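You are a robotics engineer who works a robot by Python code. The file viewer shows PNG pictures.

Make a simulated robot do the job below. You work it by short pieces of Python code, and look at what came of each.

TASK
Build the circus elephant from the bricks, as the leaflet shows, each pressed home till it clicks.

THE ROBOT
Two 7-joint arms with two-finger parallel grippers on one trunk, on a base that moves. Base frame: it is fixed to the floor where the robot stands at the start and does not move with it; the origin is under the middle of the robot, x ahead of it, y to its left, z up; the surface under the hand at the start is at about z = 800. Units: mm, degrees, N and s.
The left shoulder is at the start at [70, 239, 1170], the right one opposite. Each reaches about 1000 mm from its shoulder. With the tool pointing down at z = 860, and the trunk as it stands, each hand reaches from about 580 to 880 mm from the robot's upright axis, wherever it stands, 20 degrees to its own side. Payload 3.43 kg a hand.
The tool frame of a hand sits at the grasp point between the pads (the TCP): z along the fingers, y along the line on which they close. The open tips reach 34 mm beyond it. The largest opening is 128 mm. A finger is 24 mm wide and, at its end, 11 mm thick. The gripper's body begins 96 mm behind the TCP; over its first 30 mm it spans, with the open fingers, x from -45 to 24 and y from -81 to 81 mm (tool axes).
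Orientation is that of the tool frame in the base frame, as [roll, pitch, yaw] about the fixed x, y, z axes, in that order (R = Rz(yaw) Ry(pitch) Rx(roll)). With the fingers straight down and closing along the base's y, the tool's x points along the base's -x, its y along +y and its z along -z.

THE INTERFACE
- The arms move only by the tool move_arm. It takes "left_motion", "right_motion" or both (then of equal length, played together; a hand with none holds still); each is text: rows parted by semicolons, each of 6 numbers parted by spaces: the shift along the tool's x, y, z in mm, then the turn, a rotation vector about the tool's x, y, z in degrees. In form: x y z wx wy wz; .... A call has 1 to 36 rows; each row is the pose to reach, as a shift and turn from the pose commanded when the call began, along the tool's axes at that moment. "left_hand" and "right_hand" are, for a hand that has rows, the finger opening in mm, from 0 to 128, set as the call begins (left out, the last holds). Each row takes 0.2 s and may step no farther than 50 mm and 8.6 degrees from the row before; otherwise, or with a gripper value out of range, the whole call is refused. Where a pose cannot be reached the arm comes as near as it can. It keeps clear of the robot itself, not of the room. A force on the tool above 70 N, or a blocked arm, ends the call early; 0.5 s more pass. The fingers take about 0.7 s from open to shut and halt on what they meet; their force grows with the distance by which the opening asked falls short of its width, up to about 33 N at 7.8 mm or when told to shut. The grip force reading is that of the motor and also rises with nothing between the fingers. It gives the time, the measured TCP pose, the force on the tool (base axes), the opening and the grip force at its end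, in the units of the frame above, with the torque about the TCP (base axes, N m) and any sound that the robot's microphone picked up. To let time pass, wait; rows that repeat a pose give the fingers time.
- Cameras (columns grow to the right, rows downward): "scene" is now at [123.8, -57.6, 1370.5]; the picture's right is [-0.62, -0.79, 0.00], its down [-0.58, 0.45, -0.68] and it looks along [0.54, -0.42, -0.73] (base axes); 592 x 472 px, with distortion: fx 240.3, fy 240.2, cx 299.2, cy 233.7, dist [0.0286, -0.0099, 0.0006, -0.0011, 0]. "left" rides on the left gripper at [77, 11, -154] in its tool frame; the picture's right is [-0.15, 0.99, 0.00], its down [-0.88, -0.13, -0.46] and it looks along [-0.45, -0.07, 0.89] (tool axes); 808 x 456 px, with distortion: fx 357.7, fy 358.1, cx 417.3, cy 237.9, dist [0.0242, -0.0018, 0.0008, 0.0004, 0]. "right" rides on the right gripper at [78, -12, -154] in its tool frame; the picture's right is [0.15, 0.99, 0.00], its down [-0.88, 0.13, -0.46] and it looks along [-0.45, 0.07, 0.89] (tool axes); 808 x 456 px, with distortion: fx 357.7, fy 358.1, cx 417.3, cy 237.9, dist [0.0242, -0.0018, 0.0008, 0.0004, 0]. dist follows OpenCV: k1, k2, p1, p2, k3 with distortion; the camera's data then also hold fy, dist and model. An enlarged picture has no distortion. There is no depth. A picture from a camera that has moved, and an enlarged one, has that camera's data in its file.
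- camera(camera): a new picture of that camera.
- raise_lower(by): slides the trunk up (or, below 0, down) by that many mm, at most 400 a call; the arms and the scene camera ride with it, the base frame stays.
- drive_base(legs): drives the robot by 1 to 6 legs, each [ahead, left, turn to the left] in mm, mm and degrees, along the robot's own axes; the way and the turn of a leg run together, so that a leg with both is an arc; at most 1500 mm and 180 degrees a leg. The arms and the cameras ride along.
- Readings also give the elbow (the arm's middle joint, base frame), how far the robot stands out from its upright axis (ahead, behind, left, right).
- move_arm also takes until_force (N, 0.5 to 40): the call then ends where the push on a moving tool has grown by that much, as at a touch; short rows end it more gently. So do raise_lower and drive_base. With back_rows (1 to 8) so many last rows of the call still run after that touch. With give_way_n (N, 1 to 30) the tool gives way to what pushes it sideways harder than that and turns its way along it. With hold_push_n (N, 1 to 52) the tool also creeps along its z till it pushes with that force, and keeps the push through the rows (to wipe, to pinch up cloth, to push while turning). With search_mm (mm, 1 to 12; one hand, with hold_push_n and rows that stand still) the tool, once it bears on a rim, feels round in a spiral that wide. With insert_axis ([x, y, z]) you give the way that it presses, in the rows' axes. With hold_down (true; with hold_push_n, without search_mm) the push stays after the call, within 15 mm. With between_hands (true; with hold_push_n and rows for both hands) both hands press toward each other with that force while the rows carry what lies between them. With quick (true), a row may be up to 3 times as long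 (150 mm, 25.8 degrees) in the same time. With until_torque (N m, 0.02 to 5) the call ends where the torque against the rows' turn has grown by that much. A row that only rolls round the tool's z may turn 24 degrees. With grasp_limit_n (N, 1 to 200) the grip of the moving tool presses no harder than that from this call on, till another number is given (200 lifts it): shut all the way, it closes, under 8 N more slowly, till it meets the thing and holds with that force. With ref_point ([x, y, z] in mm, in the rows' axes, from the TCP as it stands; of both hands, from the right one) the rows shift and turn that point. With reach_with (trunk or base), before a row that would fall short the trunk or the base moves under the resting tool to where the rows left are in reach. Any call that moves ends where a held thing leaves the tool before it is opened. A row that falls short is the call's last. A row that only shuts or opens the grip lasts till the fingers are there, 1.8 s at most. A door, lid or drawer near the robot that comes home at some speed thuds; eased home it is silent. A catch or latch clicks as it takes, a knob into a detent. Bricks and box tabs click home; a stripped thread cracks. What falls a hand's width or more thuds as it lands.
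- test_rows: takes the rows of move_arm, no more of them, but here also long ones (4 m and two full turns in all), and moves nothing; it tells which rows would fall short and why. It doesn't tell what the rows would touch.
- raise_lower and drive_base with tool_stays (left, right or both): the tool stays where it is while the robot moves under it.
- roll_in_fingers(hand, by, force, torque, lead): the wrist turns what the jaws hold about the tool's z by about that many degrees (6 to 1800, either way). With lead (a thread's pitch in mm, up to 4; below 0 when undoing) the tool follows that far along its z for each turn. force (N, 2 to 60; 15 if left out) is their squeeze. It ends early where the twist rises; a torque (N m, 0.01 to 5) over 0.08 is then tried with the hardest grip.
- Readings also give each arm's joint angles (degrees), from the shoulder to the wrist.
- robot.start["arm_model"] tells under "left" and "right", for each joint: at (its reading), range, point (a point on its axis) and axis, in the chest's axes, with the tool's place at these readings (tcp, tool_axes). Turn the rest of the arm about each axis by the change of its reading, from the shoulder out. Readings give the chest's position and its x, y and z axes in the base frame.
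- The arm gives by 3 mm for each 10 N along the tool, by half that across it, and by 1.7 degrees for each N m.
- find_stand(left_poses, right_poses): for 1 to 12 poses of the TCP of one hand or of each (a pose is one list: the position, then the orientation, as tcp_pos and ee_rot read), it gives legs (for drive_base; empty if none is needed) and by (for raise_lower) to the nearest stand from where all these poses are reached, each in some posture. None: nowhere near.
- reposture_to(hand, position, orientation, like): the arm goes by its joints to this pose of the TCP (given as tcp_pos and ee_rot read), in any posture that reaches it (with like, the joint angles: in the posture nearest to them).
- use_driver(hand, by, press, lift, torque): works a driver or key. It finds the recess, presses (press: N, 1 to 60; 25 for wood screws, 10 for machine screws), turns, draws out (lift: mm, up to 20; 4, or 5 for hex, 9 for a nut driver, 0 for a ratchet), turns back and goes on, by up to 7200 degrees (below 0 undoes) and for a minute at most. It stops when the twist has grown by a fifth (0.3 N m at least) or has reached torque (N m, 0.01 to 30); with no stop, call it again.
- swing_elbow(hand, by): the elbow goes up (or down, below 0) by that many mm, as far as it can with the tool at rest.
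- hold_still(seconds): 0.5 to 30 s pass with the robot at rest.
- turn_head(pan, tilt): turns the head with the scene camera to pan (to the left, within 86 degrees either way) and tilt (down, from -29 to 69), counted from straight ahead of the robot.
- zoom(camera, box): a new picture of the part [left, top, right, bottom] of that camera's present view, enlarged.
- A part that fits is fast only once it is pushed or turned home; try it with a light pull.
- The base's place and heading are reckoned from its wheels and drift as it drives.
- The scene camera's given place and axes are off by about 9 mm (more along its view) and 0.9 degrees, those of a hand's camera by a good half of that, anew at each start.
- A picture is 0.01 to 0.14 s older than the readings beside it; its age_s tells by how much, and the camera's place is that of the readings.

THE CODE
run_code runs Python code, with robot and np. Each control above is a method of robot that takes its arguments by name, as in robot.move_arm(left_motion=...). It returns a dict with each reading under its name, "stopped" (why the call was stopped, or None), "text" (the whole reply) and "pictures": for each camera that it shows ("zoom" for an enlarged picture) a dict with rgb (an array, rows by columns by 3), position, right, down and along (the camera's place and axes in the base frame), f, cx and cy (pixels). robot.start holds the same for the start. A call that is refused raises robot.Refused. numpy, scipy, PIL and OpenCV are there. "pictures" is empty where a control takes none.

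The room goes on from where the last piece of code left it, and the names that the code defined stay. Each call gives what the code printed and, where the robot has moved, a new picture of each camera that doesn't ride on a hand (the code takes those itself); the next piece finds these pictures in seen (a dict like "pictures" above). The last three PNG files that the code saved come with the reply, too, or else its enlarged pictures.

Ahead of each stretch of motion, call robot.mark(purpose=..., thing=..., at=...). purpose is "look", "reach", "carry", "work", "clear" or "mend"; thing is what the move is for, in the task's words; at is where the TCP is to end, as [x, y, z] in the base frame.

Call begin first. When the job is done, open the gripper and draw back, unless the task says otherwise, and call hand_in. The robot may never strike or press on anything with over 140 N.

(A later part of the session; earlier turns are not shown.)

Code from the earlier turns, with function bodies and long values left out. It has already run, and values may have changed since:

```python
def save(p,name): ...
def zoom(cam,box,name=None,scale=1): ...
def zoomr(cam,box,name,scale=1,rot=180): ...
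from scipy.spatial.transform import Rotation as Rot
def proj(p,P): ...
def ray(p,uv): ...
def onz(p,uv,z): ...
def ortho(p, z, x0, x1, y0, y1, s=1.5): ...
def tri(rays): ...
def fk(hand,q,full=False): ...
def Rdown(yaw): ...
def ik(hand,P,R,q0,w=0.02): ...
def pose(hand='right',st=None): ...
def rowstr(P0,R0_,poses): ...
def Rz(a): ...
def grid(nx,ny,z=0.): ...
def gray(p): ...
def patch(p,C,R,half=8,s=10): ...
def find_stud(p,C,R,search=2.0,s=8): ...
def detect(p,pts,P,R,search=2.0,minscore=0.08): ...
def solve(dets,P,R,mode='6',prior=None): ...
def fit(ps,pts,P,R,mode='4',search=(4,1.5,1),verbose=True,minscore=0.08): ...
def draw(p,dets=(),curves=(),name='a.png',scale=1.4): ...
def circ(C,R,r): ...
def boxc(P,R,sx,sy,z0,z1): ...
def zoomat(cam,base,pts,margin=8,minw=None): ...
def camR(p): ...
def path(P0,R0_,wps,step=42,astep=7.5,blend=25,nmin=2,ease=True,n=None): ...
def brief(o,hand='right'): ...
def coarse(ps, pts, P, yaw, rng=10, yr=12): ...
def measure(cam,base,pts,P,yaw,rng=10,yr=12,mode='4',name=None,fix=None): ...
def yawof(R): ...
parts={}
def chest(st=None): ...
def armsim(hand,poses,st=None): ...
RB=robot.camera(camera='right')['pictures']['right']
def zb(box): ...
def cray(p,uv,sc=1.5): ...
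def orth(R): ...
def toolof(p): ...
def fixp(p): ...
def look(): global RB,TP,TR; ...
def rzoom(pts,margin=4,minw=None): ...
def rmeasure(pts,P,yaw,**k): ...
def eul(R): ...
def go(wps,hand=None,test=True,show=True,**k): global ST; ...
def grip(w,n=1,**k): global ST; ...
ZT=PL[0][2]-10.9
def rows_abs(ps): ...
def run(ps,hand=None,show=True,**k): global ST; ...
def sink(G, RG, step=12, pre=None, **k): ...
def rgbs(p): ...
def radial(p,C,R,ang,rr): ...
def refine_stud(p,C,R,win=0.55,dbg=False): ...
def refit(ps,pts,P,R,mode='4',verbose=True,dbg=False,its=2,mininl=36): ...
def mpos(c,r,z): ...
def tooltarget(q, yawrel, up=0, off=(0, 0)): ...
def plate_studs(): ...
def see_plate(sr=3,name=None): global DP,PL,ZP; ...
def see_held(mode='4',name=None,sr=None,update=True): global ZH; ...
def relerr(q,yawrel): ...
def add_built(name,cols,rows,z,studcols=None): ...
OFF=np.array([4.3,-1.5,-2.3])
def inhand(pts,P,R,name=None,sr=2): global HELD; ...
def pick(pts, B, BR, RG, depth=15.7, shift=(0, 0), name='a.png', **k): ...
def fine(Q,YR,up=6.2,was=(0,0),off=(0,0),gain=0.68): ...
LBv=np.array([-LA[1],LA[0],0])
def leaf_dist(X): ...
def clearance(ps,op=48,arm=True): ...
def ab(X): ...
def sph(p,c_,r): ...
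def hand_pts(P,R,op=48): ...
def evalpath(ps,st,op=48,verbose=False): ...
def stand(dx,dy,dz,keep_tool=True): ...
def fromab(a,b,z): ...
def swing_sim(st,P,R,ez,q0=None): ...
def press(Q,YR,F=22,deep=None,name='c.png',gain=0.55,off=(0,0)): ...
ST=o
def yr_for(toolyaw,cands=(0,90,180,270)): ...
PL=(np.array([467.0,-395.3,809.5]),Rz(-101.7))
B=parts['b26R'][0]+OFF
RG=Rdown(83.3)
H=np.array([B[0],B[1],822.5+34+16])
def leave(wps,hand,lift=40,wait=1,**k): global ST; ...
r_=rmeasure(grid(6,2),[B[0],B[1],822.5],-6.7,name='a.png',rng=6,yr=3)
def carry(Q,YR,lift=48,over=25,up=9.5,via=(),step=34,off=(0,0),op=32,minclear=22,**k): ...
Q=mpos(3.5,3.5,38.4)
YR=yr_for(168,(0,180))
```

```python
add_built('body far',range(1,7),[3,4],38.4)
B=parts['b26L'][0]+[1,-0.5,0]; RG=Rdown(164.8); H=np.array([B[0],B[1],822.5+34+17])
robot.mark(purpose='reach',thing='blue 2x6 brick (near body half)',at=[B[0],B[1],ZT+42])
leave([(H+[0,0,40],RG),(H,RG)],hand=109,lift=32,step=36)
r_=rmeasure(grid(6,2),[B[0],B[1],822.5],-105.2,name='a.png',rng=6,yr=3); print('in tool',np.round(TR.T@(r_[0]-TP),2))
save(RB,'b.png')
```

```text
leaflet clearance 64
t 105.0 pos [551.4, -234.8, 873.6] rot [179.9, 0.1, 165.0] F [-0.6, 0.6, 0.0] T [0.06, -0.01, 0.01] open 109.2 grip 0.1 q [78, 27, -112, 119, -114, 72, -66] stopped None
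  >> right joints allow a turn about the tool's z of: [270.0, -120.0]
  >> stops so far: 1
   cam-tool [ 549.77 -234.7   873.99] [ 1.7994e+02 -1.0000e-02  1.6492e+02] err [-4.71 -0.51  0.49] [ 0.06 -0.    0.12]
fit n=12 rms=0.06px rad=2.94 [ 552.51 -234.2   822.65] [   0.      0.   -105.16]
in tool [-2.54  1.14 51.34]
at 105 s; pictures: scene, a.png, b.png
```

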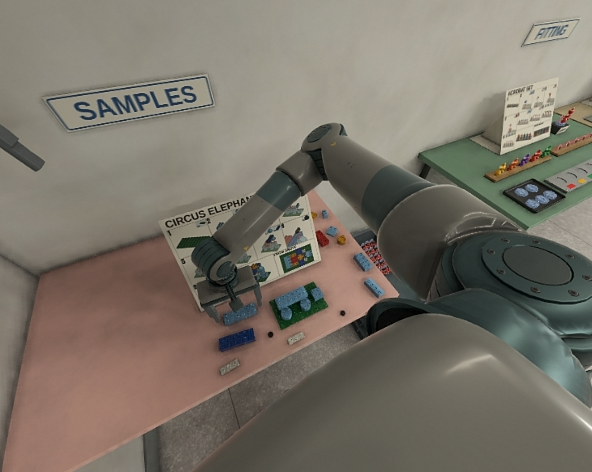

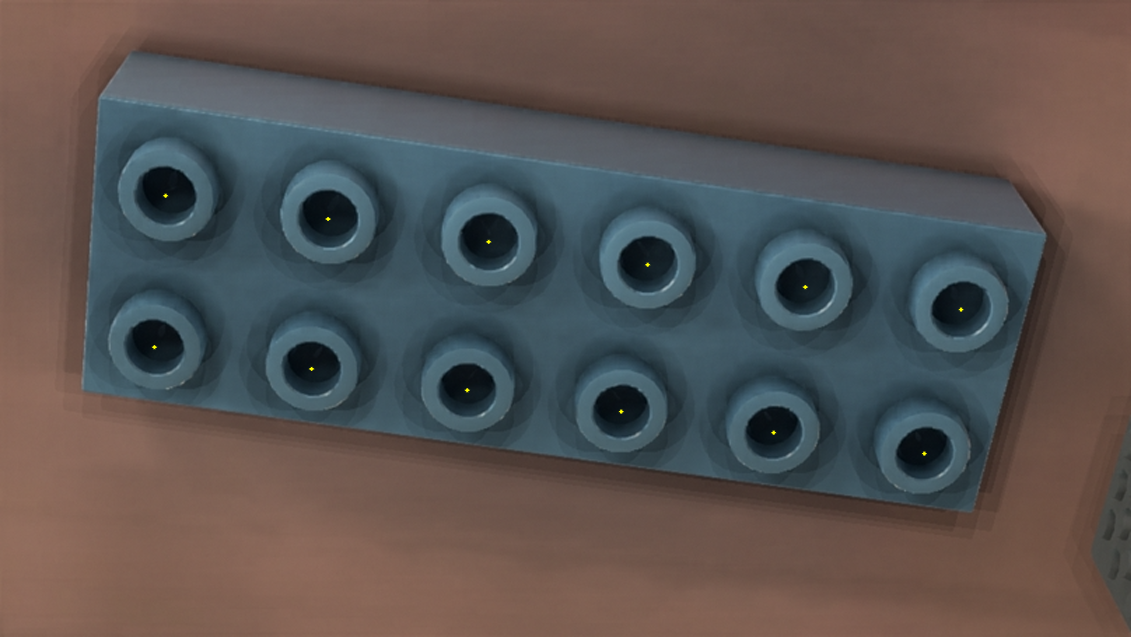

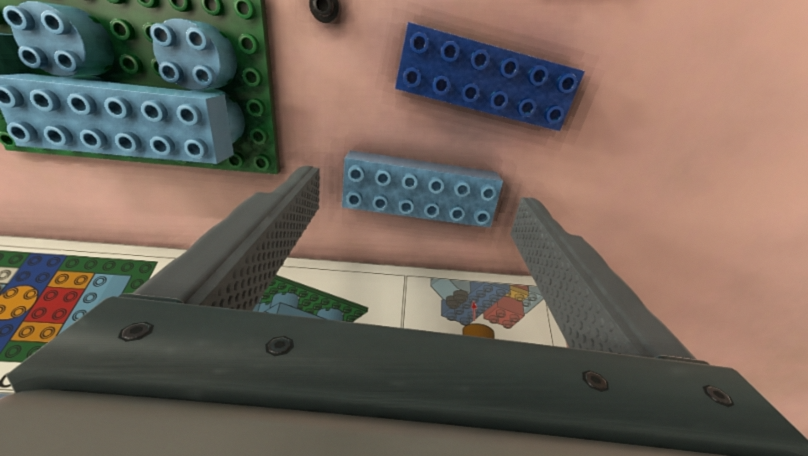

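```python
pick(grid(6,2),r_[0],r_[1],Rdown(164.84))
Q=mpos(3.5,1.5,38.4); YR=yr_for(168,(0,180))
robot.mark(purpose='carry',thing='blue 2x6 brick (near body half)',at=tooltarget(Q,YR)[0].tolist())
e,w=carry(Q,YR,lift=60,over=30,up=11,op=96,off=(0,-4.5),via=[(np.array([468,-290,912.]),Rdown(167))],blend=35)
e,w=fine(Q,YR,was=(0,-4.5),off=(0,-0.6),up=6.6)
```

```text
t 106.5 pos [554.7, -232.9, 839.9] rot [179.9, 0.0, 165.0] F [0.4, 0.3, 0.1] T [0.0, 0.0, -0.01] open 109.2 grip 0.0 q [75, 26, -113, 115, -117, 70, -68] stopped None
  >> right joints allow a turn about the tool's z of: [270.0, -120.0]
  >> stops so far: 1
   cam-tool [ 554.13 -234.43  839.66] [ 1.7995e+02 -4.0000e-02  1.6506e+02] err [ 1.61 -0.22 -1.29] [0.05 0.02 0.22]
t 107.4 pos [555.0, -235.4, 839.9] rot [180.0, 0.0, 164.9] F [0.1, 0.1, -0.4] T [0.01, -0.01, 0.0] open 94.3 grip 32.9 q [74, 26, -113, 115, -117, 70, -68] stopped None
  >> right joints allow a turn about the tool's z of: [270.0, -120.0]
  >> stops so far: 1
held n=12 [ 1.67 -0.38 17.36] [-1.7998e+02  3.0000e-02 -8.9970e+01]
rows 10 leaflet clearance 56
t 110.7 pos [456.6, -377.0, 875.4] rot [179.9, 0.1, 168.1] F [-0.7, 0.9, -1.3] T [-0.02, 0.0, 0.03] open 94.3 grip 32.5 q [76, 49, -120, 138, -128, 72, -70] stopped None
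  >> right joints allow a turn about the tool's z of: [280.0, -120.0]
  >> stops so far: 1
   cam-tool [ 457.68 -377.84  874.72] [1.7992e+02 1.6000e-01 1.6804e+02] err [ 0.7  -0.33 -1.21] [-0.01 -0.04 -0.02]
refit n=29 rms=0.11px [ 473.4  -392.49  809.32] [ 1.300e-01 -4.000e-02 -1.017e+02]
held n=12 in tool [ 1.69 -0.38 17.35] moved [ 0.02  0.   -0.  ] [ 0. -0.  0.]
brick vs seat [ 5.22 -3.9   9.7 ] deg [ 0.05  0.08 -0.29]
brick vs seat [ 5.22 -3.9   9.7 ] deg [ 0.05  0.08 -0.29]
t 111.8 pos [460.0, -372.7, 872.1] rot [179.9, 0.0, 168.5] F [0.0, -0.8, 1.1] T [0.03, -0.01, 0.01] open 94.3 grip 32.7 q [77, 48, -121, 137, -128, 71, -70] stopped None
  >> right joints allow a turn about the tool's z of: [280.0, -120.0]
  >> stops so far: 1
   cam-tool [ 460.49 -373.34  872.1 ] [ 1.7991e+02 -1.0000e-02  1.6840e+02] err [-1.35  1.73  0.47] [0.08 0.12 0.18]
refit n=27 rms=0.10px [ 471.88 -391.7   809.62] [-1.0000e-02 -7.0000e-02 -1.0186e+02]
held n=12 in tool [ 1.69 -0.38 17.36] moved [0. 0. 0.] [-0. -0.  0.]
brick vs seat [ 0.79 -0.62  6.75] deg [0.02 0.12 0.22]
at 112 s; pictures: scene, a.png, b.png
```

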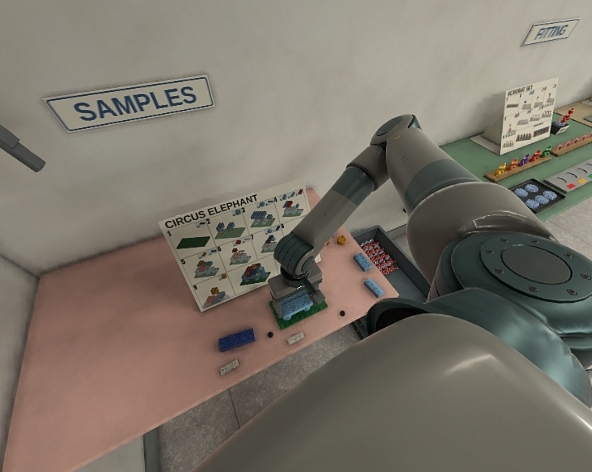

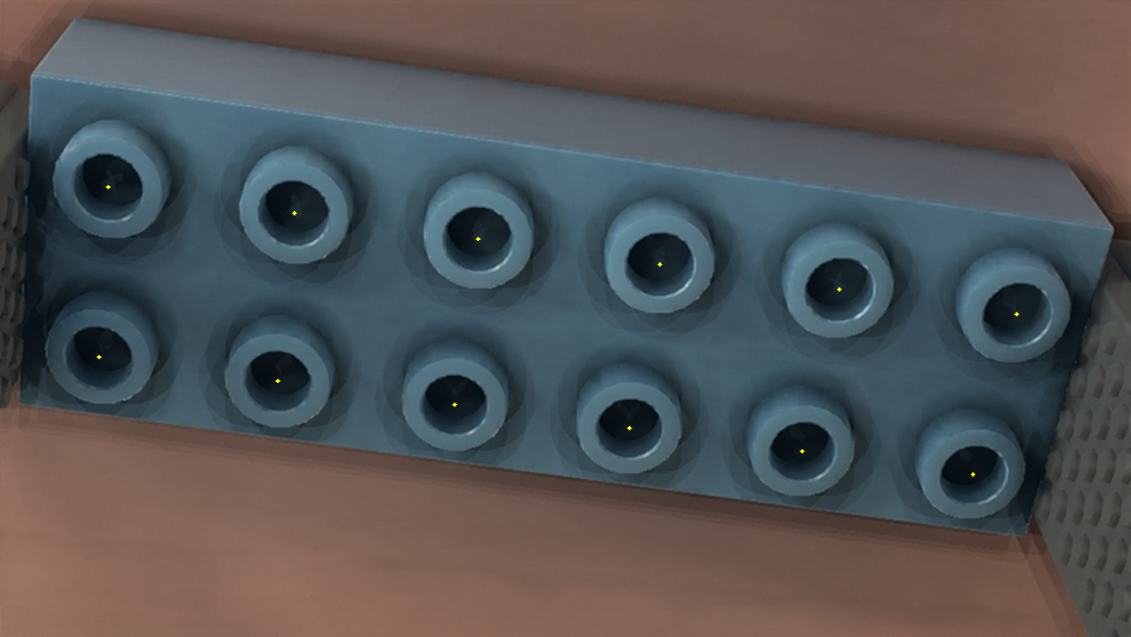

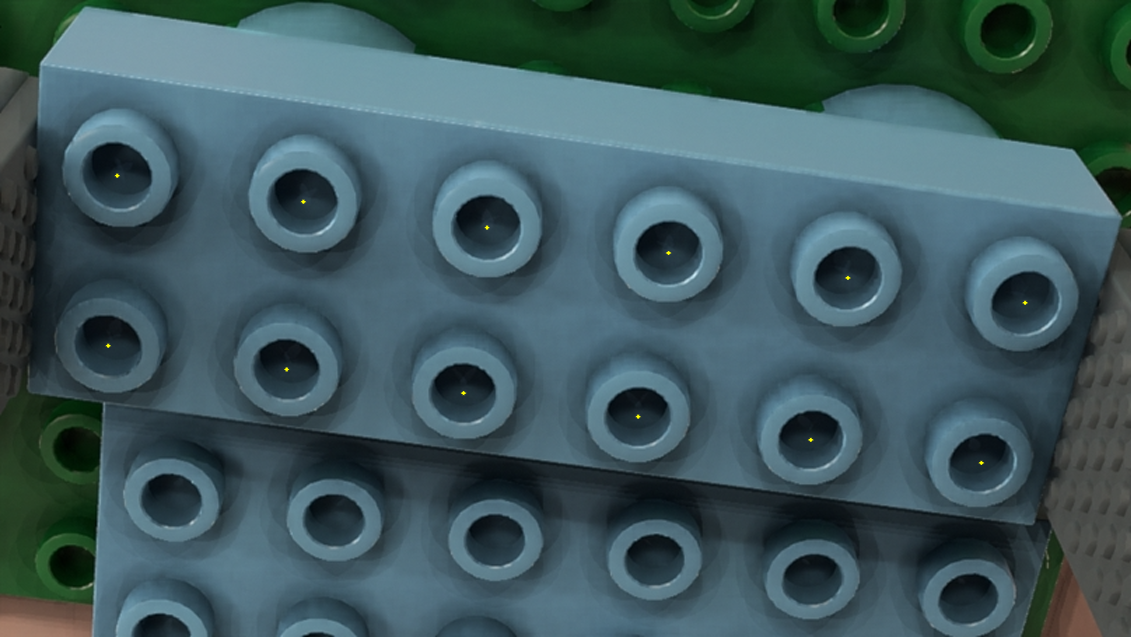

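```python
robot.mark(purpose='work',thing='blue 2x6 brick (near body half), press home',at=tooltarget(Q,YR)[0].tolist())
print(press(Q,YR,F=30,gain=0.7))
```

```text
brick vs seat [ 0.79 -0.62  6.75] deg [0.02 0.12 0.22]
t 114.3 pos [462.5, -371.4, 865.1] rot [-179.8, 0.1, 168.4] F [0.0, -0.8, -0.1] T [-0.02, -0.03, 0.03] open 94.3 grip 32.9 q [76, 47, -120, 136, -128, 71, -70] stopped stopped in row 10 (right hand): the force on the tool changed by as much as was asked; the commanded pose now lies on the row's line, as far along as the tool got
  >> right joints allow a turn about the tool's z of: [280.0, -120.0]
  >> heard: click
  >> stops so far: 1
  >> stopped in row 10 (right hand): the force on the tool changed by as much as was asked; the commanded pose now lies on the row's line, as far along as the tool got
   cam-tool [ 461.87 -372.38  864.66] [-1.7991e+02  1.3000e-01  1.6848e+02] err [ 0.85  0.51 15.81] [-0.12 -0.13  0.24]
refit n=27 rms=0.12px [ 472.4  -391.28  809.48] [ 4.0000e-02  6.0000e-02 -1.0149e+02]
held n=12 in tool [ 1.86 -0.38 16.9 ] moved [ 0.17 -0.   -0.45] [0.   0.   0.07]
brick vs seat [-0.05  0.12 -0.14] deg [ 0.11 -0.19 -0.13]
True
at 114 s; pictures: scene, c.png
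```

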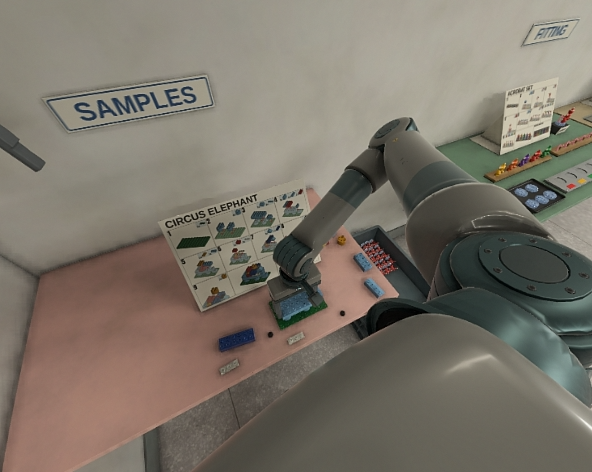

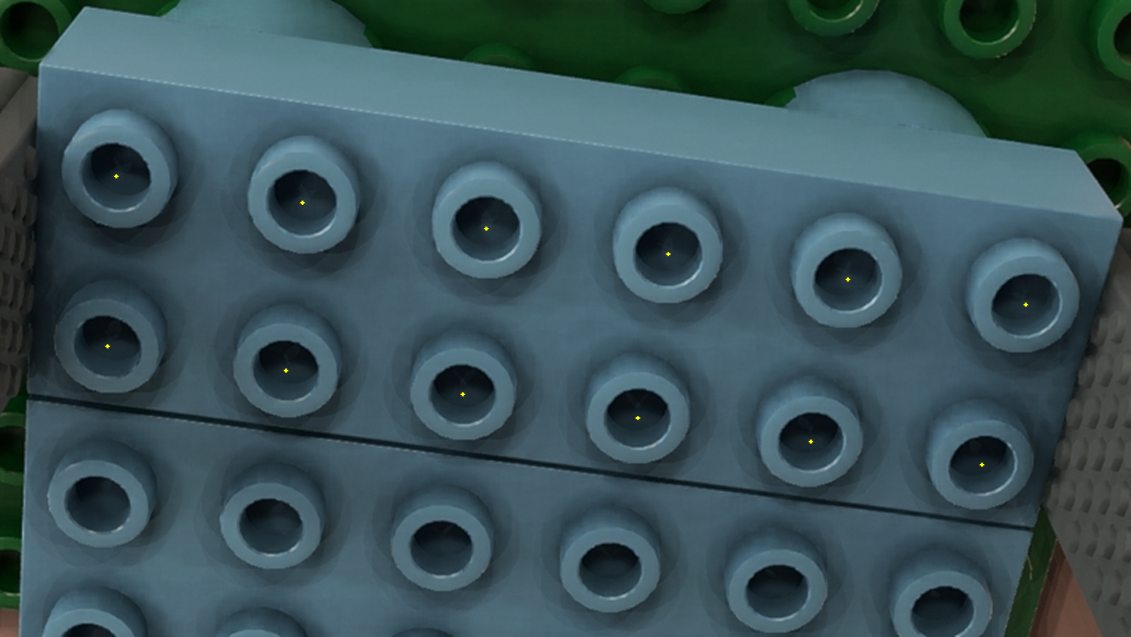

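```python
add_built('body near',range(1,7),[1,2],38.4)
def Rtilt(yaw,t): return Rdown(yaw)@Rot.from_euler('y',t,degrees=True).as_matrix()
def gpose(B,RG,depth=15.7,shift=(0,0)):
    # fingertip middle lies depth below the stud tops
    tip=np.array(B,float)-[0,0,depth]; hx=RG[:,0]*[1,1,0]; hx/=np.linalg.norm(hx)
    tip=tip-hx*shift[0]-RG[:,1]*shift[1]
    return tip-RG[:,2]*34
for nm,op in (('b12',46),('red24',78),('oplate',76),('slope2',46),('ornd',46)):
    B,y=parts[nm]
    for yaw in (y+90,y-90) if nm!='oplate' else (y+90,y+270):
        out=[]
        for t in (0,6,12,-6,-12):
            RG=Rtilt(yaw,t); G=gpose(B,RG,depth=15 if nm!='oplate' else 9.5)
            ps=path(TP,TR,[(np.array([470,-650,930.]),Rdown((yaw+168)/2)),(G+[0,0,32],RG)],step=120,astep=40)+[(G,RG)]
            res,a=evalpath(ps,ST,op=op)
            out.append('t%d: %.0f/%.0f/%.0f'%(t,res[-2:,0].min(),res[-2:,1].min(),res[-2:,2].min()))
        print(nm,round(yaw),out,np.round(a[-1][0]))
print(Rtilt(78,10)[:,2])
```

```text
b12 64 ['t0: 25/76/117', 't6: 33/102/122', 't12: 53/127/125', 't-6: 29/52/112', 't-12: 26/30/108'] [  77.   54. -111.   69.  -96.   66.  -44.]
b12 -116 ['t0: 68/76/113', 't6: 49/52/109', 't12: 34/30/104', 't-6: 84/102/117', 't-12: 96/127/120'] [  73.   62. -107.   65.  -70.   53.  111.]
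red24 84 ['t0: 11/34/223', 't6: 28/49/221', 't12: 30/68/219', 't-6: 5/24/225', 't-12: 5/22/226'] [  78.   60. -114.  101. -113.   67.  -34.]
red24 -96 ['t0: 3/34/225', 't6: 4/24/227', 't12: 4/22/228', 't-6: 12/49/223', 't-12: 26/68/221'] [  73.   69. -108.   93.  -86.   51.  116.]
oplate 26 ['t0: 37/24/76', 't6: 31/32/93', 't12: 27/47/112', 't-6: 32/26/59', 't-12: 26/24/43'] [  74.   45. -107.   58.  -87.   72.  -12.]
oplate 206 ['t0: 35/-9/100', 't6: 27/-17/84', 't12: 30/-10/70', 't-6: 37/9/111', 't-12: 28/30/122'] [  93.   55. -141.   84.  -90.   29. -172.]
slope2 109 ['t0: 52/72/198', 't6: 57/88/188', 't12: 65/107/179', 't-6: 36/58/205', 't-12: 20/49/212'] [  79.   66. -117.   99. -115.   59.  -64.]
slope2 -71 ['t0: 39/72/187', 't6: 23/58/199', 't12: 7/49/211', 't-6: 54/88/177', 't-12: 69/107/167'] [  73.   67. -108.   80.  -76.   58.   77.]
ornd 75 ['t0: 51/104/269', 't6: 63/126/271', 't12: 78/147/271', 't-6: 42/84/268', 't-12: 35/66/267'] [  78.   69. -116.  104. -113.   65.  -30.]
ornd -105 ['t0: 70/104/269', 't6: 52/84/268', 't12: 34/66/266', 't-6: 84/126/269', 't-12: 98/147/270'] [  73.   78. -111.   96.  -86.   46.  119.]
[ 0.03610349  0.16985355 -0.98480775]
at 114 s; pictures: none, as the robot has not moved
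```

```python
def lagged(P0,ps,tau=0.2):
    # rough model of the arm cutting corners
    out=[];x=np.array(P0,float);prev=x.copy()
    for P,R in list(ps)+[ps[-1]]*3:
        for k in (0.25,0.5,0.75,1):
            x=x+(prev+(P-prev)*k-x)*(1-np.exp(-0.05/tau))
        prev=P; out.append((x.copy(),R))
    return out
def check(ps,op,minclear=22,arm=False):
    t=robot.test_rows(right_motion=rows_abs(ps))['text']
    if 'every row is in reach' not in t: raise RuntimeError(t)
    d=min(leaf_dist(hand_pts(P,R,op)).min() for P,R in list(ps)+lagged(TP,ps)); s='rows %d leaflet clearance %.0f'%(len(ps),d)
    if arm:
        res,a=evalpath(ps,ST,op); s+=' forearm %.0f wall %.0f'%(res[:,1].min(),res[:,2].min()); d=min(d,res[:,1].min(),res[:,2].min())
    print(s)
    if d<minclear: raise RuntimeError('too near')
def leave(wps,hand,lift=38,wait=1,arm=False,minclear=22,**k):
    pk={a:k.pop(a) for a in ('step','astep','blend') if a in k}
    ps=[(TP+[0,0,0.5],TR.copy())]*wait+[(TP+[0,0,h],TR) for h in (4,15,29,lift)]
    ps+=path(TP+[0,0,lift],TR,wps,**pk)
    check(ps,hand,minclear,arm)
    return run(ps,hand=hand,**k)
B,y=parts['b12']; RG=Rtilt(y+90,8); G=gpose(B,RG,15); H=G+[0,0,33]
robot.mark(purpose='reach',thing='blue 1x2 brick',at=G.tolist())
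# the fingers stay wide until they are off the body
wps=[(fromab(-85,-60,925),Rdown(140)),(fromab(-10,-185,925),Rtilt(105,3)),(fromab(170,-185,905),Rtilt(68,8)),(H+[0,0,14]-LBv*12,RG),(H,RG)]
ps=[(TP+[0,0,0.5],TR.copy())]+[(TP+[0,0,h],TR) for h in (4,15,29,38)]
rest=path(TP+[0,0,38],TR,wps,step=40,blend=45); check(ps+rest,106,arm=True)
```

```text
rows 24 leaflet clearance 39 forearm 117 wall 116
at 114 s; pictures: scene
```

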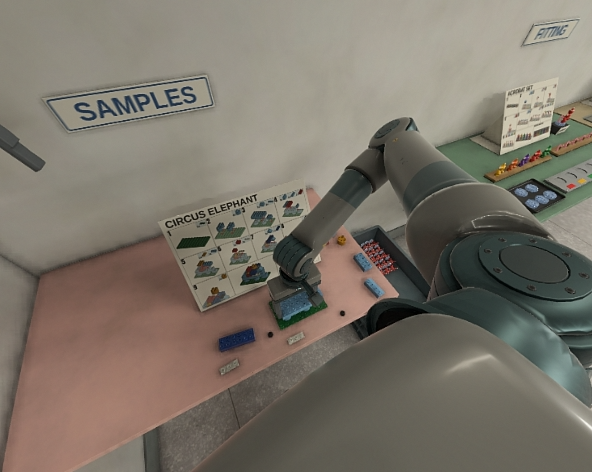

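```python
leave(wps,hand=107,step=40,blend=45)
r_=rmeasure(grid(2,1),[B[0],B[1],822.5],y,name='a.png',rng=6,yr=4,mode='3')
r2=refit(r_[3],grid(2,1),r_[0],r_[1],'4')
x=rmeasure(grid(4,2),parts['oplate'][0],parts['oplate'][1],rng=5,yr=2); print('table z from the orange plate',x[0][2]-10.9)
print('in tool',np.round(TR.T@(r2[0]-TP),2))
save(RB,'b.png')
```

```text
rows 24 leaflet clearance 39
t 120.8 pos [705.7, -721.9, 873.3] rot [-179.9, -7.9, 64.0] F [-0.4, 0.0, -0.3] T [0.02, 0.01, 0.0] open 107.5 grip 0.1 q [84, 63, -117, 72, -74, 54, -61] stopped None
  >> right joints allow a turn about the tool's z of: [240.0, -110.0]
  >> stops so far: 1
   cam-tool [ 706.04 -720.07  872.77] [-179.98   -7.97   63.94] err [-1.63  0.42 -1.2 ] [-0.02  0.03 -0.5 ]
fit n=2 rms=0.10px rad=2.96 [ 710.37 -713.36  822.5 ] [  0.     0.   -25.42]
refit n=2 rms=0.00px [ 710.38 -713.44  821.88] [  0.     0.   -25.56]
fit n=8 rms=0.04px rad=2.94 [ 734.05 -657.71  808.87] [  0.     0.   -64.07]
table z from the orange plate 797.9734838143531
in tool [ 0.73  1.01 51.48]
at 121 s; pictures: scene, a.png, b.png
```

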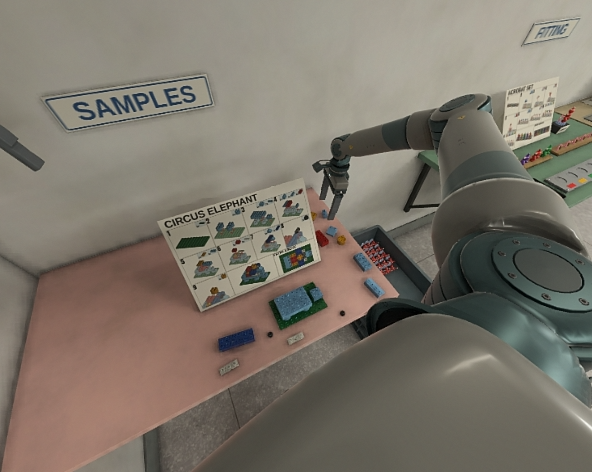

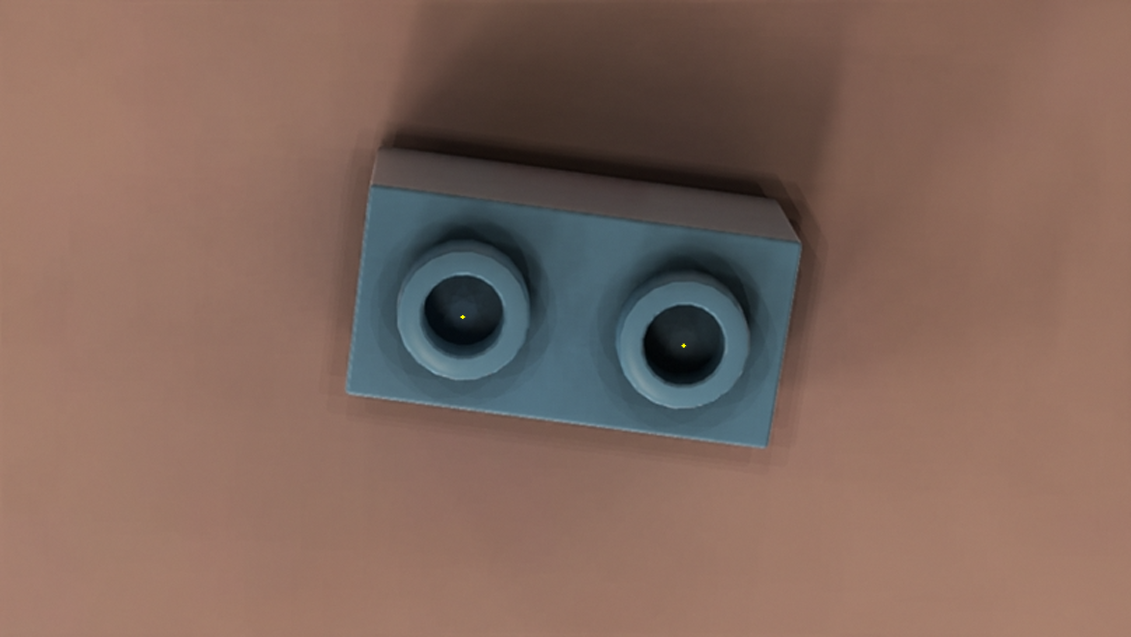

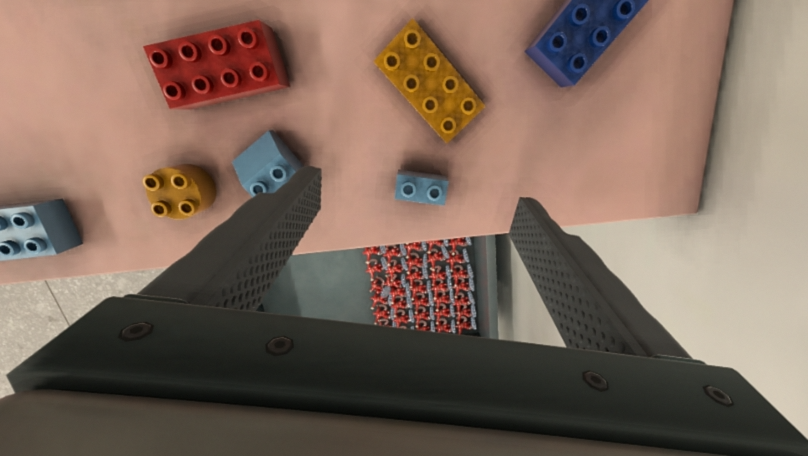

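```python
def pick(pts,B,BR,RG,depth=15.7,shift=(0,0),name='a.png',hand=None,**k):
    G=gpose(B,RG,depth,shift)
    sink(G,RG,hand=hand)
    if np.linalg.norm(ST['right_wrist_force'])>4: raise RuntimeError('touch')
    grip(0,**k)
    inhand(pts,B,BR,name,sr=3)
def carry(Q,YR,lift=48,over=25,up=9.5,via=(),step=34,off=(0,0),op=32,minclear=22,arm=False,blend=30):
    Pt_,Rt_=tooltarget(Q,YR,up=up,off=off)
    first=[(TP+[0,0,h],TR) for h in (6,20)]
    ps=first+path(TP+[0,0,20],TR,[(TP+[0,0,lift],TR)]+list(via)+[(Pt_+[0,0,over],Rt_),(Pt_,Rt_)],step=step,blend=blend)
    check(ps,op,minclear,arm); run(ps)
    see_plate(sr=4); see_held(name='b.png'); return relerr(Q,YR)
pick(grid(2,1),r2[0],r2[1],Rtilt(64.44,8),depth=15,hand=46)
Q=mpos(8,2.5,38.4); YR=yr_for(78,(90,270))
robot.mark(purpose='carry',thing='blue 1x2 brick',at=tooltarget(Q,YR)[0].tolist())
e,w=carry(Q,YR,lift=52,over=28,up=10,step=40,blend=40,off=(1.5,0),via=[(fromab(150,-165,905),TR),(fromab(-40,-140,910),Rtilt(74,8))])
```

```text
t 122.4 pos [708.7, -719.7, 841.9] rot [-179.8, -7.9, 64.9] F [0.3, -1.0, -0.5] T [-0.01, -0.01, 0.01] open 45.8 grip 0.0 q [79, 61, -116, 68, -72, 52, -64] stopped None
  >> right joints allow a turn about the tool's z of: [240.0, -110.0]
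  >> stops so far: 1
   cam-tool [ 706.63 -717.87  842.1 ] [-179.78   -8.     64.83] err [-1.71 -0.16  1.54] [0.1  0.2  0.42]
t 123.6 pos [708.4, -719.7, 841.3] rot [-179.9, -8.1, 64.7] F [-0.2, 0.4, 0.0] T [0.02, 0.01, -0.01] open 30.3 grip 32.8 q [79, 61, -116, 68, -73, 51, -64] stopped None
  >> right joints allow a turn about the tool's z of: [240.0, -110.0]
  >> stops so far: 1
held n=2 [ 2.65 -0.38 19.89] [1.7201e+02 2.0000e-02 9.0450e+01]
rows 17 leaflet clearance 36
t 127.9 pos [461.7, -454.1, 878.4] rot [-180.0, -8.2, 78.9] F [0.4, 0.1, 0.1] T [0.0, -0.03, -0.01] open 30.3 grip 32.6 q [80, 67, -124, 136, -126, 57, -1] stopped None
  >> right joints allow a turn about the tool's z of: [180.0, -180.0]
  >> stops so far: 1
   cam-tool [ 459.87 -452.17  877.23] [-179.9    -8.3    78.85] err [-0.34  0.87  0.09] [ 0.28  0.13 -0.08]
refit n=29 rms=0.12px [ 469.99 -387.62  808.85] [  -0.23   -0.11 -101.57]
held n=2 in tool [ 2.62 -0.38 19.8 ] moved [-0.03 -0.   -0.08] [ 0.01 -0.   -0.04]
brick vs seat [ 3.92  2.37 10.66] deg [0.09 0.43 0.03]
at 128 s; pictures: scene, a.png, b.png
```

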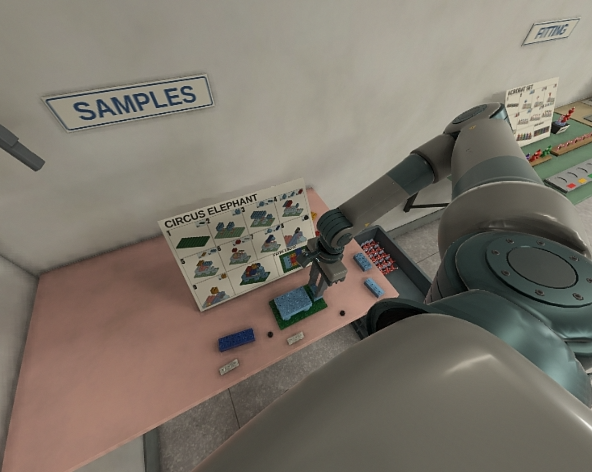

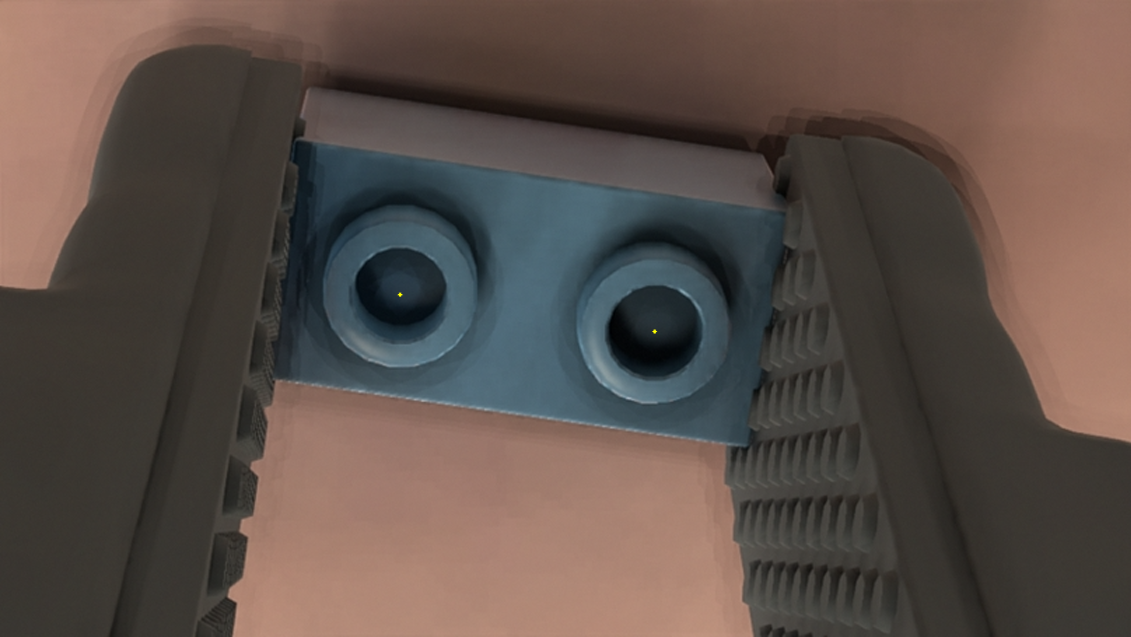

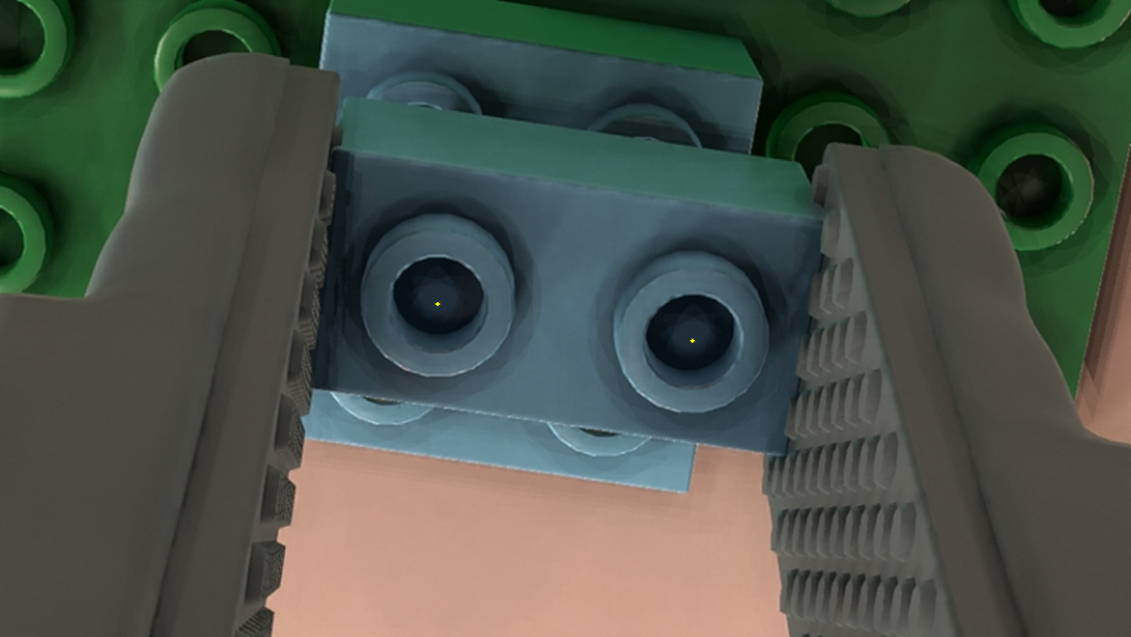

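```python
e,w=fine(Q,YR,was=(3.0,1.5))
if np.hypot(*e[:2])<1.6:
    robot.mark(purpose='work',thing='blue 1x2 brick, press home',at=tooltarget(Q,YR)[0].tolist())
    print(press(Q,YR,F=18,gain=0.7))
def scene_plate(name=None):
    SB=robot.camera(camera='scene')['pictures']['scene']; pts=plate_studs()
    z=zoomat('scene',SB,PL[0]+pts@PL[1].T,3)
    Pc,a,sc=coarse(z,pts[pts[:,2]==0],PL[0],yawof(PL[1]),7,2)
    P,R,d=fit(z,pts,Pc,Rz(a),'4',search=(3,1.5,1))
    if name: draw(z,d,name=name,scale=2)
scene_plate('a.png')
```

```text
brick vs seat [ 3.92  2.37 10.66] deg [0.09 0.43 0.03]
t 128.9 pos [462.2, -450.5, 872.9] rot [-180.0, -7.9, 78.9] F [-1.2, 0.0, -0.6] T [0.04, 0.03, 0.01] open 30.3 grip 33.2 q [79, 66, -123, 136, -127, 57, 1] stopped None
  >> right joints allow a turn about the tool's z of: [180.0, -180.0]
  >> stops so far: 1
   cam-tool [ 459.53 -448.89  874.24] [-179.96   -7.99   78.82] err [ 0.97 -0.77  1.44] [-0.08 -0.1  -0.02]
refit n=31 rms=0.13px [ 470.24 -388.11  809.7 ] [  -0.18   -0.11 -101.55]
held n=2 in tool [ 2.62 -0.38 19.81] moved [-0.    0.    0.01] [-0.    0.    0.01]
brick vs seat [0.44 1.1  6.79] deg [ 0.1   0.11 -0.04]
brick vs seat [0.44 1.1  6.79] deg [ 0.1   0.11 -0.04]
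t 131.0 pos [461.9, -450.9, 866.4] rot [180.0, -7.8, 79.0] F [0.1, 0.4, 0.4] T [0.04, 0.02, 0.0] open 30.3 grip 32.8 q [78, 66, -123, 135, -128, 57, 1] stopped stopped in row 8 (right hand): the force on the tool changed by as much as was asked; the commanded pose now lies on the row's line, as far along as the tool got
  >> right joints allow a turn about the tool's z of: [180.0, -180.0]
  >> heard: click
  >> stops so far: 1
  >> stopped in row 8 (right hand): the force on the tool changed by as much as was asked; the commanded pose now lies on the row's line, as far along as the tool got
   cam-tool [ 459.36 -447.19  867.67] [179.95  -7.97  78.82] err [ 0.55  1.25 11.71] [ 0.03 -0.17 -0.04]
refit n=30 rms=0.13px [ 471.11 -386.95  810.02] [-1.1000e-01 -9.0000e-02 -1.0163e+02]
held n=2 in tool [ 2.62 -0.39 19.79] moved [ 0.01 -0.   -0.02] [ 0.    0.   -0.01]
brick vs seat [ 0.09  0.15 -0.07] deg [0.12 0.07 0.04]
True
fit n=28 rms=0.11px rad=2.95 [ 465.1  -388.22  806.55] [   0.      0.   -101.28]
at 131 s; pictures: scene, c.png, a.png
```

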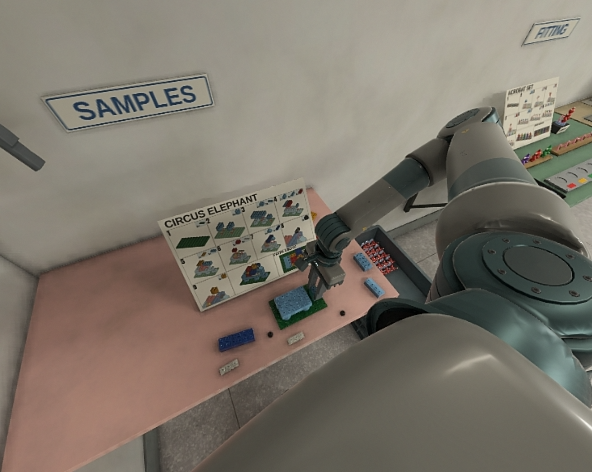

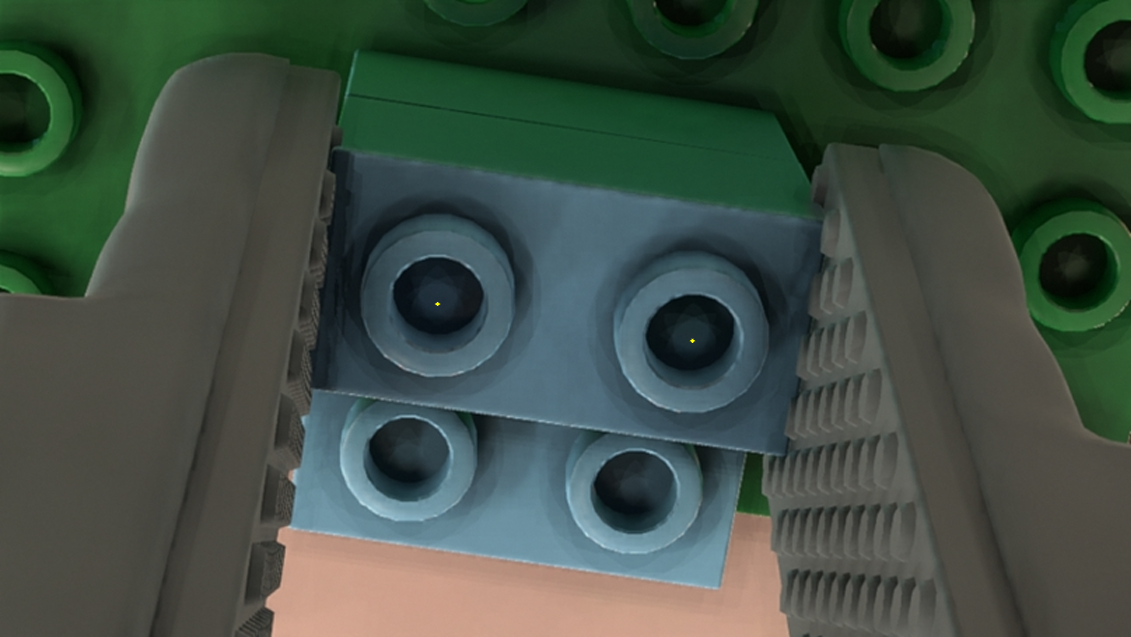

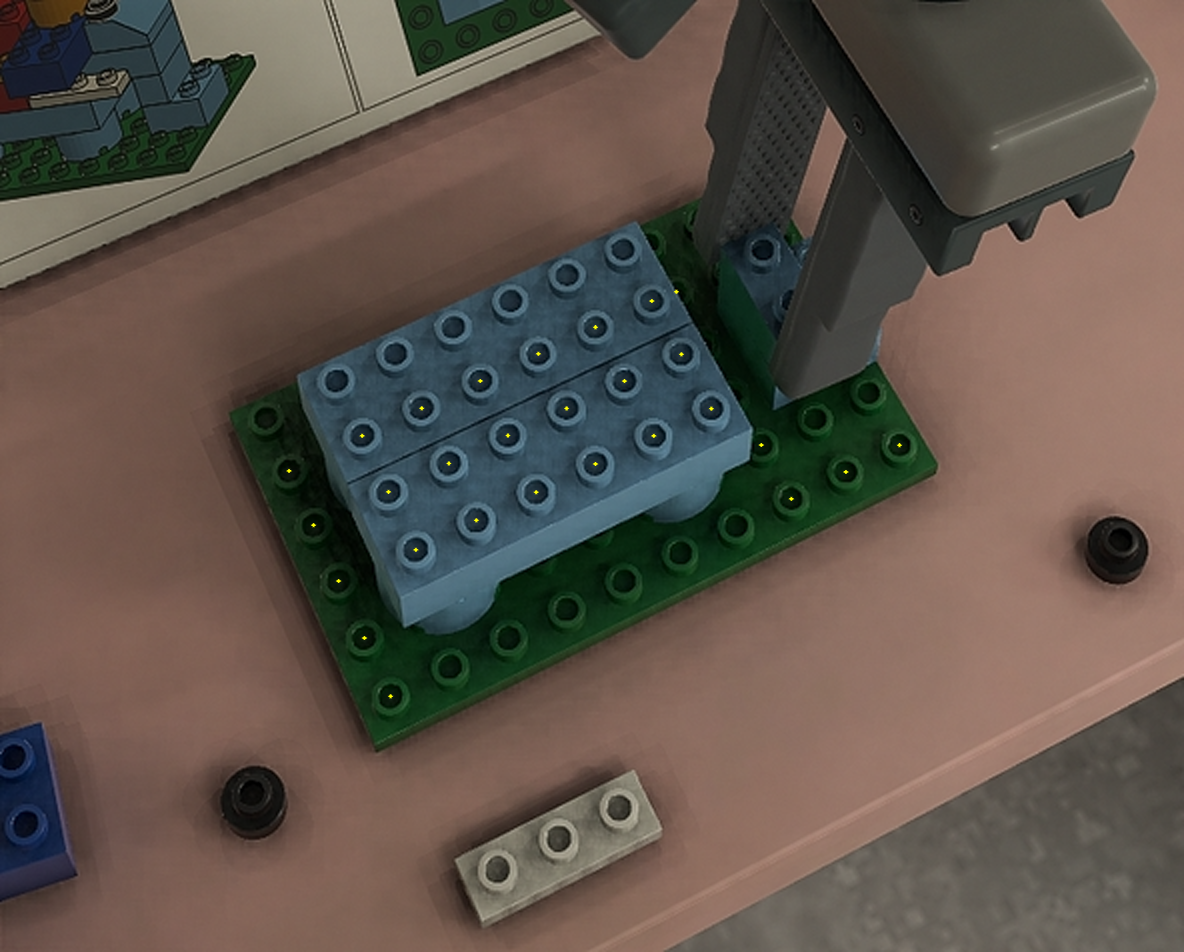

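```python
add_built('trunk',[8],[2,3],38.4)
B=parts['slope4'][0]+OFF; B[2]=822.5; y=parts['slope4'][1]; RG=Rdown(y-90); G=gpose(B,RG,18.5,shift=(-6,0)); H=G+[0,0,36]
robot.mark(purpose='reach',thing='blue 2x4 slope',at=G.tolist())
leave([(np.array([420,-540,912.]),Rdown(0)),(H+[0,0,16],Rdown(y-84)),(H,RG)],hand=78,wait=2,astep=8.1,step=36)
r_=rmeasure(grid(4,1),B,y,name='a.png',rng=7,yr=3); print('in tool',np.round(TR.T@(r_[0]-TP),2))
save(RB,'b.png'); scene_plate()
```

```text
rows 29 leaflet clearance 76
t 137.8 pos [362.7, -622.7, 872.9] rot [179.8, 0.0, -93.5] F [1.1, 0.4, -0.7] T [0.0, -0.04, 0.04] open 78.1 grip 0.0 q [68, 94, -116, 135, -127, 57, 145] stopped None
  >> right joints allow a turn about the tool's z of: [20.0, -310.0]
  >> stops so far: 1
   cam-tool [ 364.78 -621.31  873.38] [ 1.798e+02  3.000e-02 -9.370e+01] err [ 2.04 -2.01 -0.62] [ 0.05  0.19 -0.12]
fit n=4 rms=0.04px rad=2.96 [ 365.91 -612.    822.1 ] [ 0.    0.   -3.63]
in tool [-9.34 -0.7  51.29]
fit n=51 rms=0.27px rad=2.95 [ 480.36 -391.41  806.39] [   0.      0.   -101.37]
at 138 s; pictures: scene, a.png, b.png
```

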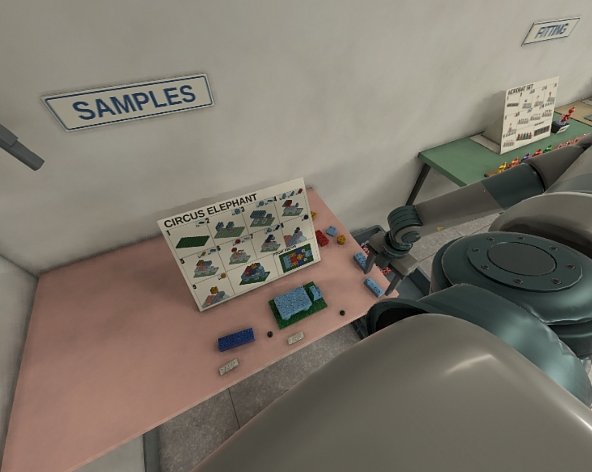

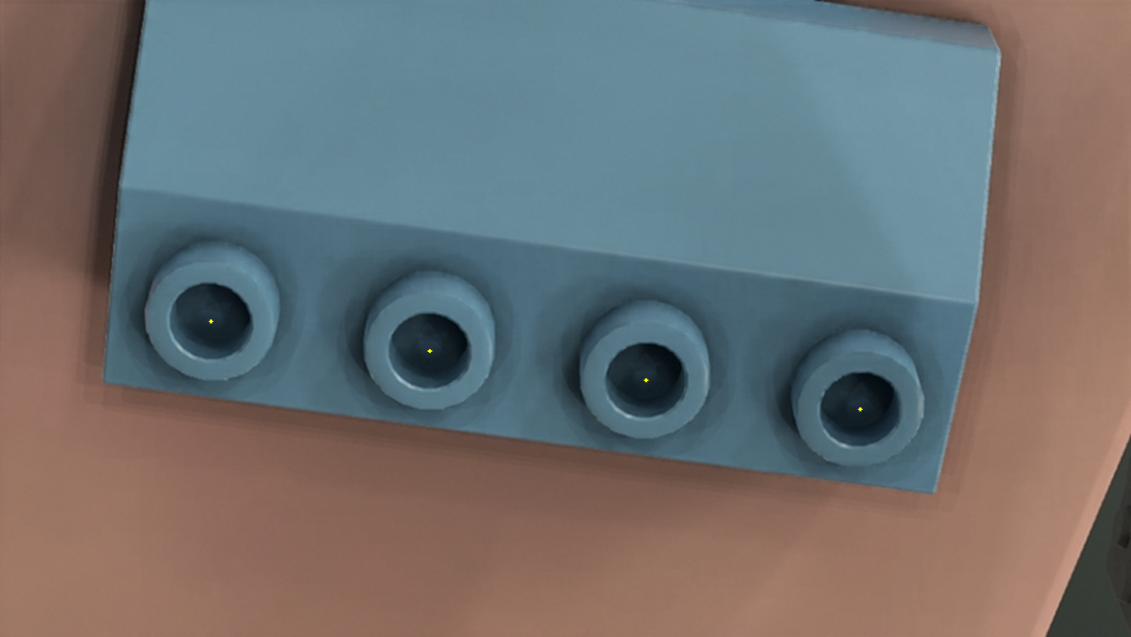

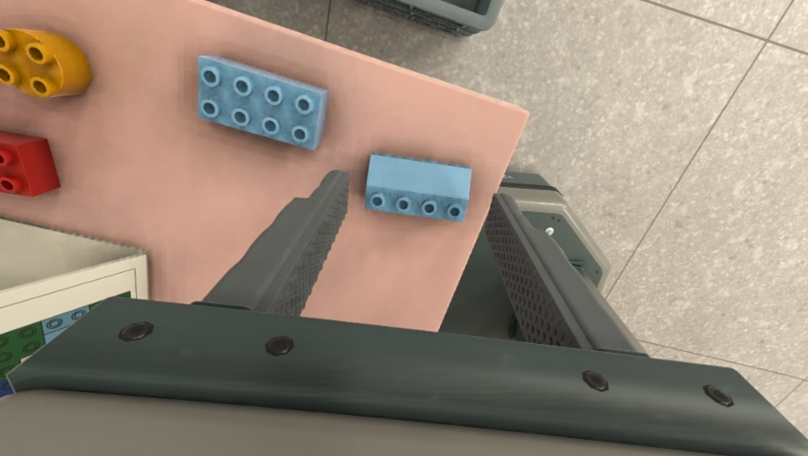

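```python
x=rmeasure(grid(4,2),parts['b24'][0]+OFF+[2,1,0],parts['b24'][1],rng=6,yr=2)
pick(grid(4,1),r_[0],r_[1],Rdown(-93.63),depth=18.2,shift=(-6,0))
Q=mpos(2,2.5,57.6); YR=270
Pt_,Rt_=tooltarget(Q,YR); print(Pt_,eul(Rt_))
robot.mark(purpose='carry',thing='blue 2x4 slope',at=Pt_.tolist())
def carry(Q,YR,lift=48,over=25,up=9.5,via=(),step=34,off=(0,0),op=32,minclear=22,arm=False,blend=30,astep=7.5):
    Pt_,Rt_=tooltarget(Q,YR,up=up,off=off)
    first=[(TP+[0,0,h],TR) for h in (6,20)]
    ps=first+path(TP+[0,0,20],TR,[(TP+[0,0,lift],TR)]+list(via)+[(Pt_+[0,0,over],Rt_),(Pt_,Rt_)],step=step,blend=blend,astep=astep)
    check(ps,op,minclear,arm); run(ps)
    see_plate(sr=4); see_held(name='b.png'); return relerr(Q,YR)
e,w=carry(Q,YR,lift=55,over=22,up=10,op=64,astep=8.1,via=[(np.array([425,-500,918.]),Rdown(-8))])
```

```text
fit n=8 rms=0.07px rad=2.95 [ 456.02 -662.36  821.92] [  0.     0.   -11.45]
t 139.4 pos [364.0, -619.3, 839.0] rot [179.9, -0.1, -93.5] F [1.0, 0.7, -0.3] T [0.02, 0.02, -0.01] open 78.1 grip 0.1 q [65, 90, -119, 131, -132, 53, 150] stopped None
  >> right joints allow a turn about the tool's z of: [20.0, -320.0]
  >> stops so far: 1
   cam-tool [ 365.42 -619.99  838.08] [ 1.7993e+02 -1.0000e-01 -9.3640e+01] err [-0.11 -2.    0.19] [-0.09  0.08 -0.01]
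t 140.4 pos [363.5, -620.4, 837.6] rot [179.9, -0.1, -93.5] F [-0.4, -0.2, 0.1] T [-0.03, -0.01, -0.04] open 62.6 grip 33.7 q [65, 90, -118, 131, -132, 53, 150] stopped None
  >> right joints allow a turn about the tool's z of: [20.0, -320.0]
  >> stops so far: 1
held n=4 [-7.1  -0.32 15.76] [-1.7987e+02  1.0000e-02 -9.0070e+01]
[ 481.06963911 -340.83602593  883.32211207] [-1.799e+02 -4.000e-02  7.830e+01]
rows 26 leaflet clearance 95
t 146.2 pos [477.8, -340.1, 892.6] rot [179.9, -0.1, 78.5] F [0.0, 0.5, -0.2] T [-0.02, 0.04, -0.01] open 62.6 grip 33.3 q [83, 41, -123, 136, -123, 69, 25] stopped None
  >> right joints allow a turn about the tool's z of: [160.0, -210.0]
  >> stops so far: 1
   cam-tool [ 476.56 -338.38  892.1 ] [ 1.7996e+02 -8.0000e-02  7.8460e+01] err [-4.53  2.45 -1.23] [ 0.02 -0.14  0.16]
refit n=28 rms=0.14px [ 471.46 -388.19  808.67] [-9.0000e-02 -8.0000e-02 -1.0176e+02]
held n=4 in tool [-7.14 -0.34 15.77] moved [-0.05 -0.03  0.01] [ 0.    0.   -0.02]
brick vs seat [-2.59 -5.57 10.11] deg [0.11 0.04 0.31]
at 146 s; pictures: scene, a.png, b.png
```

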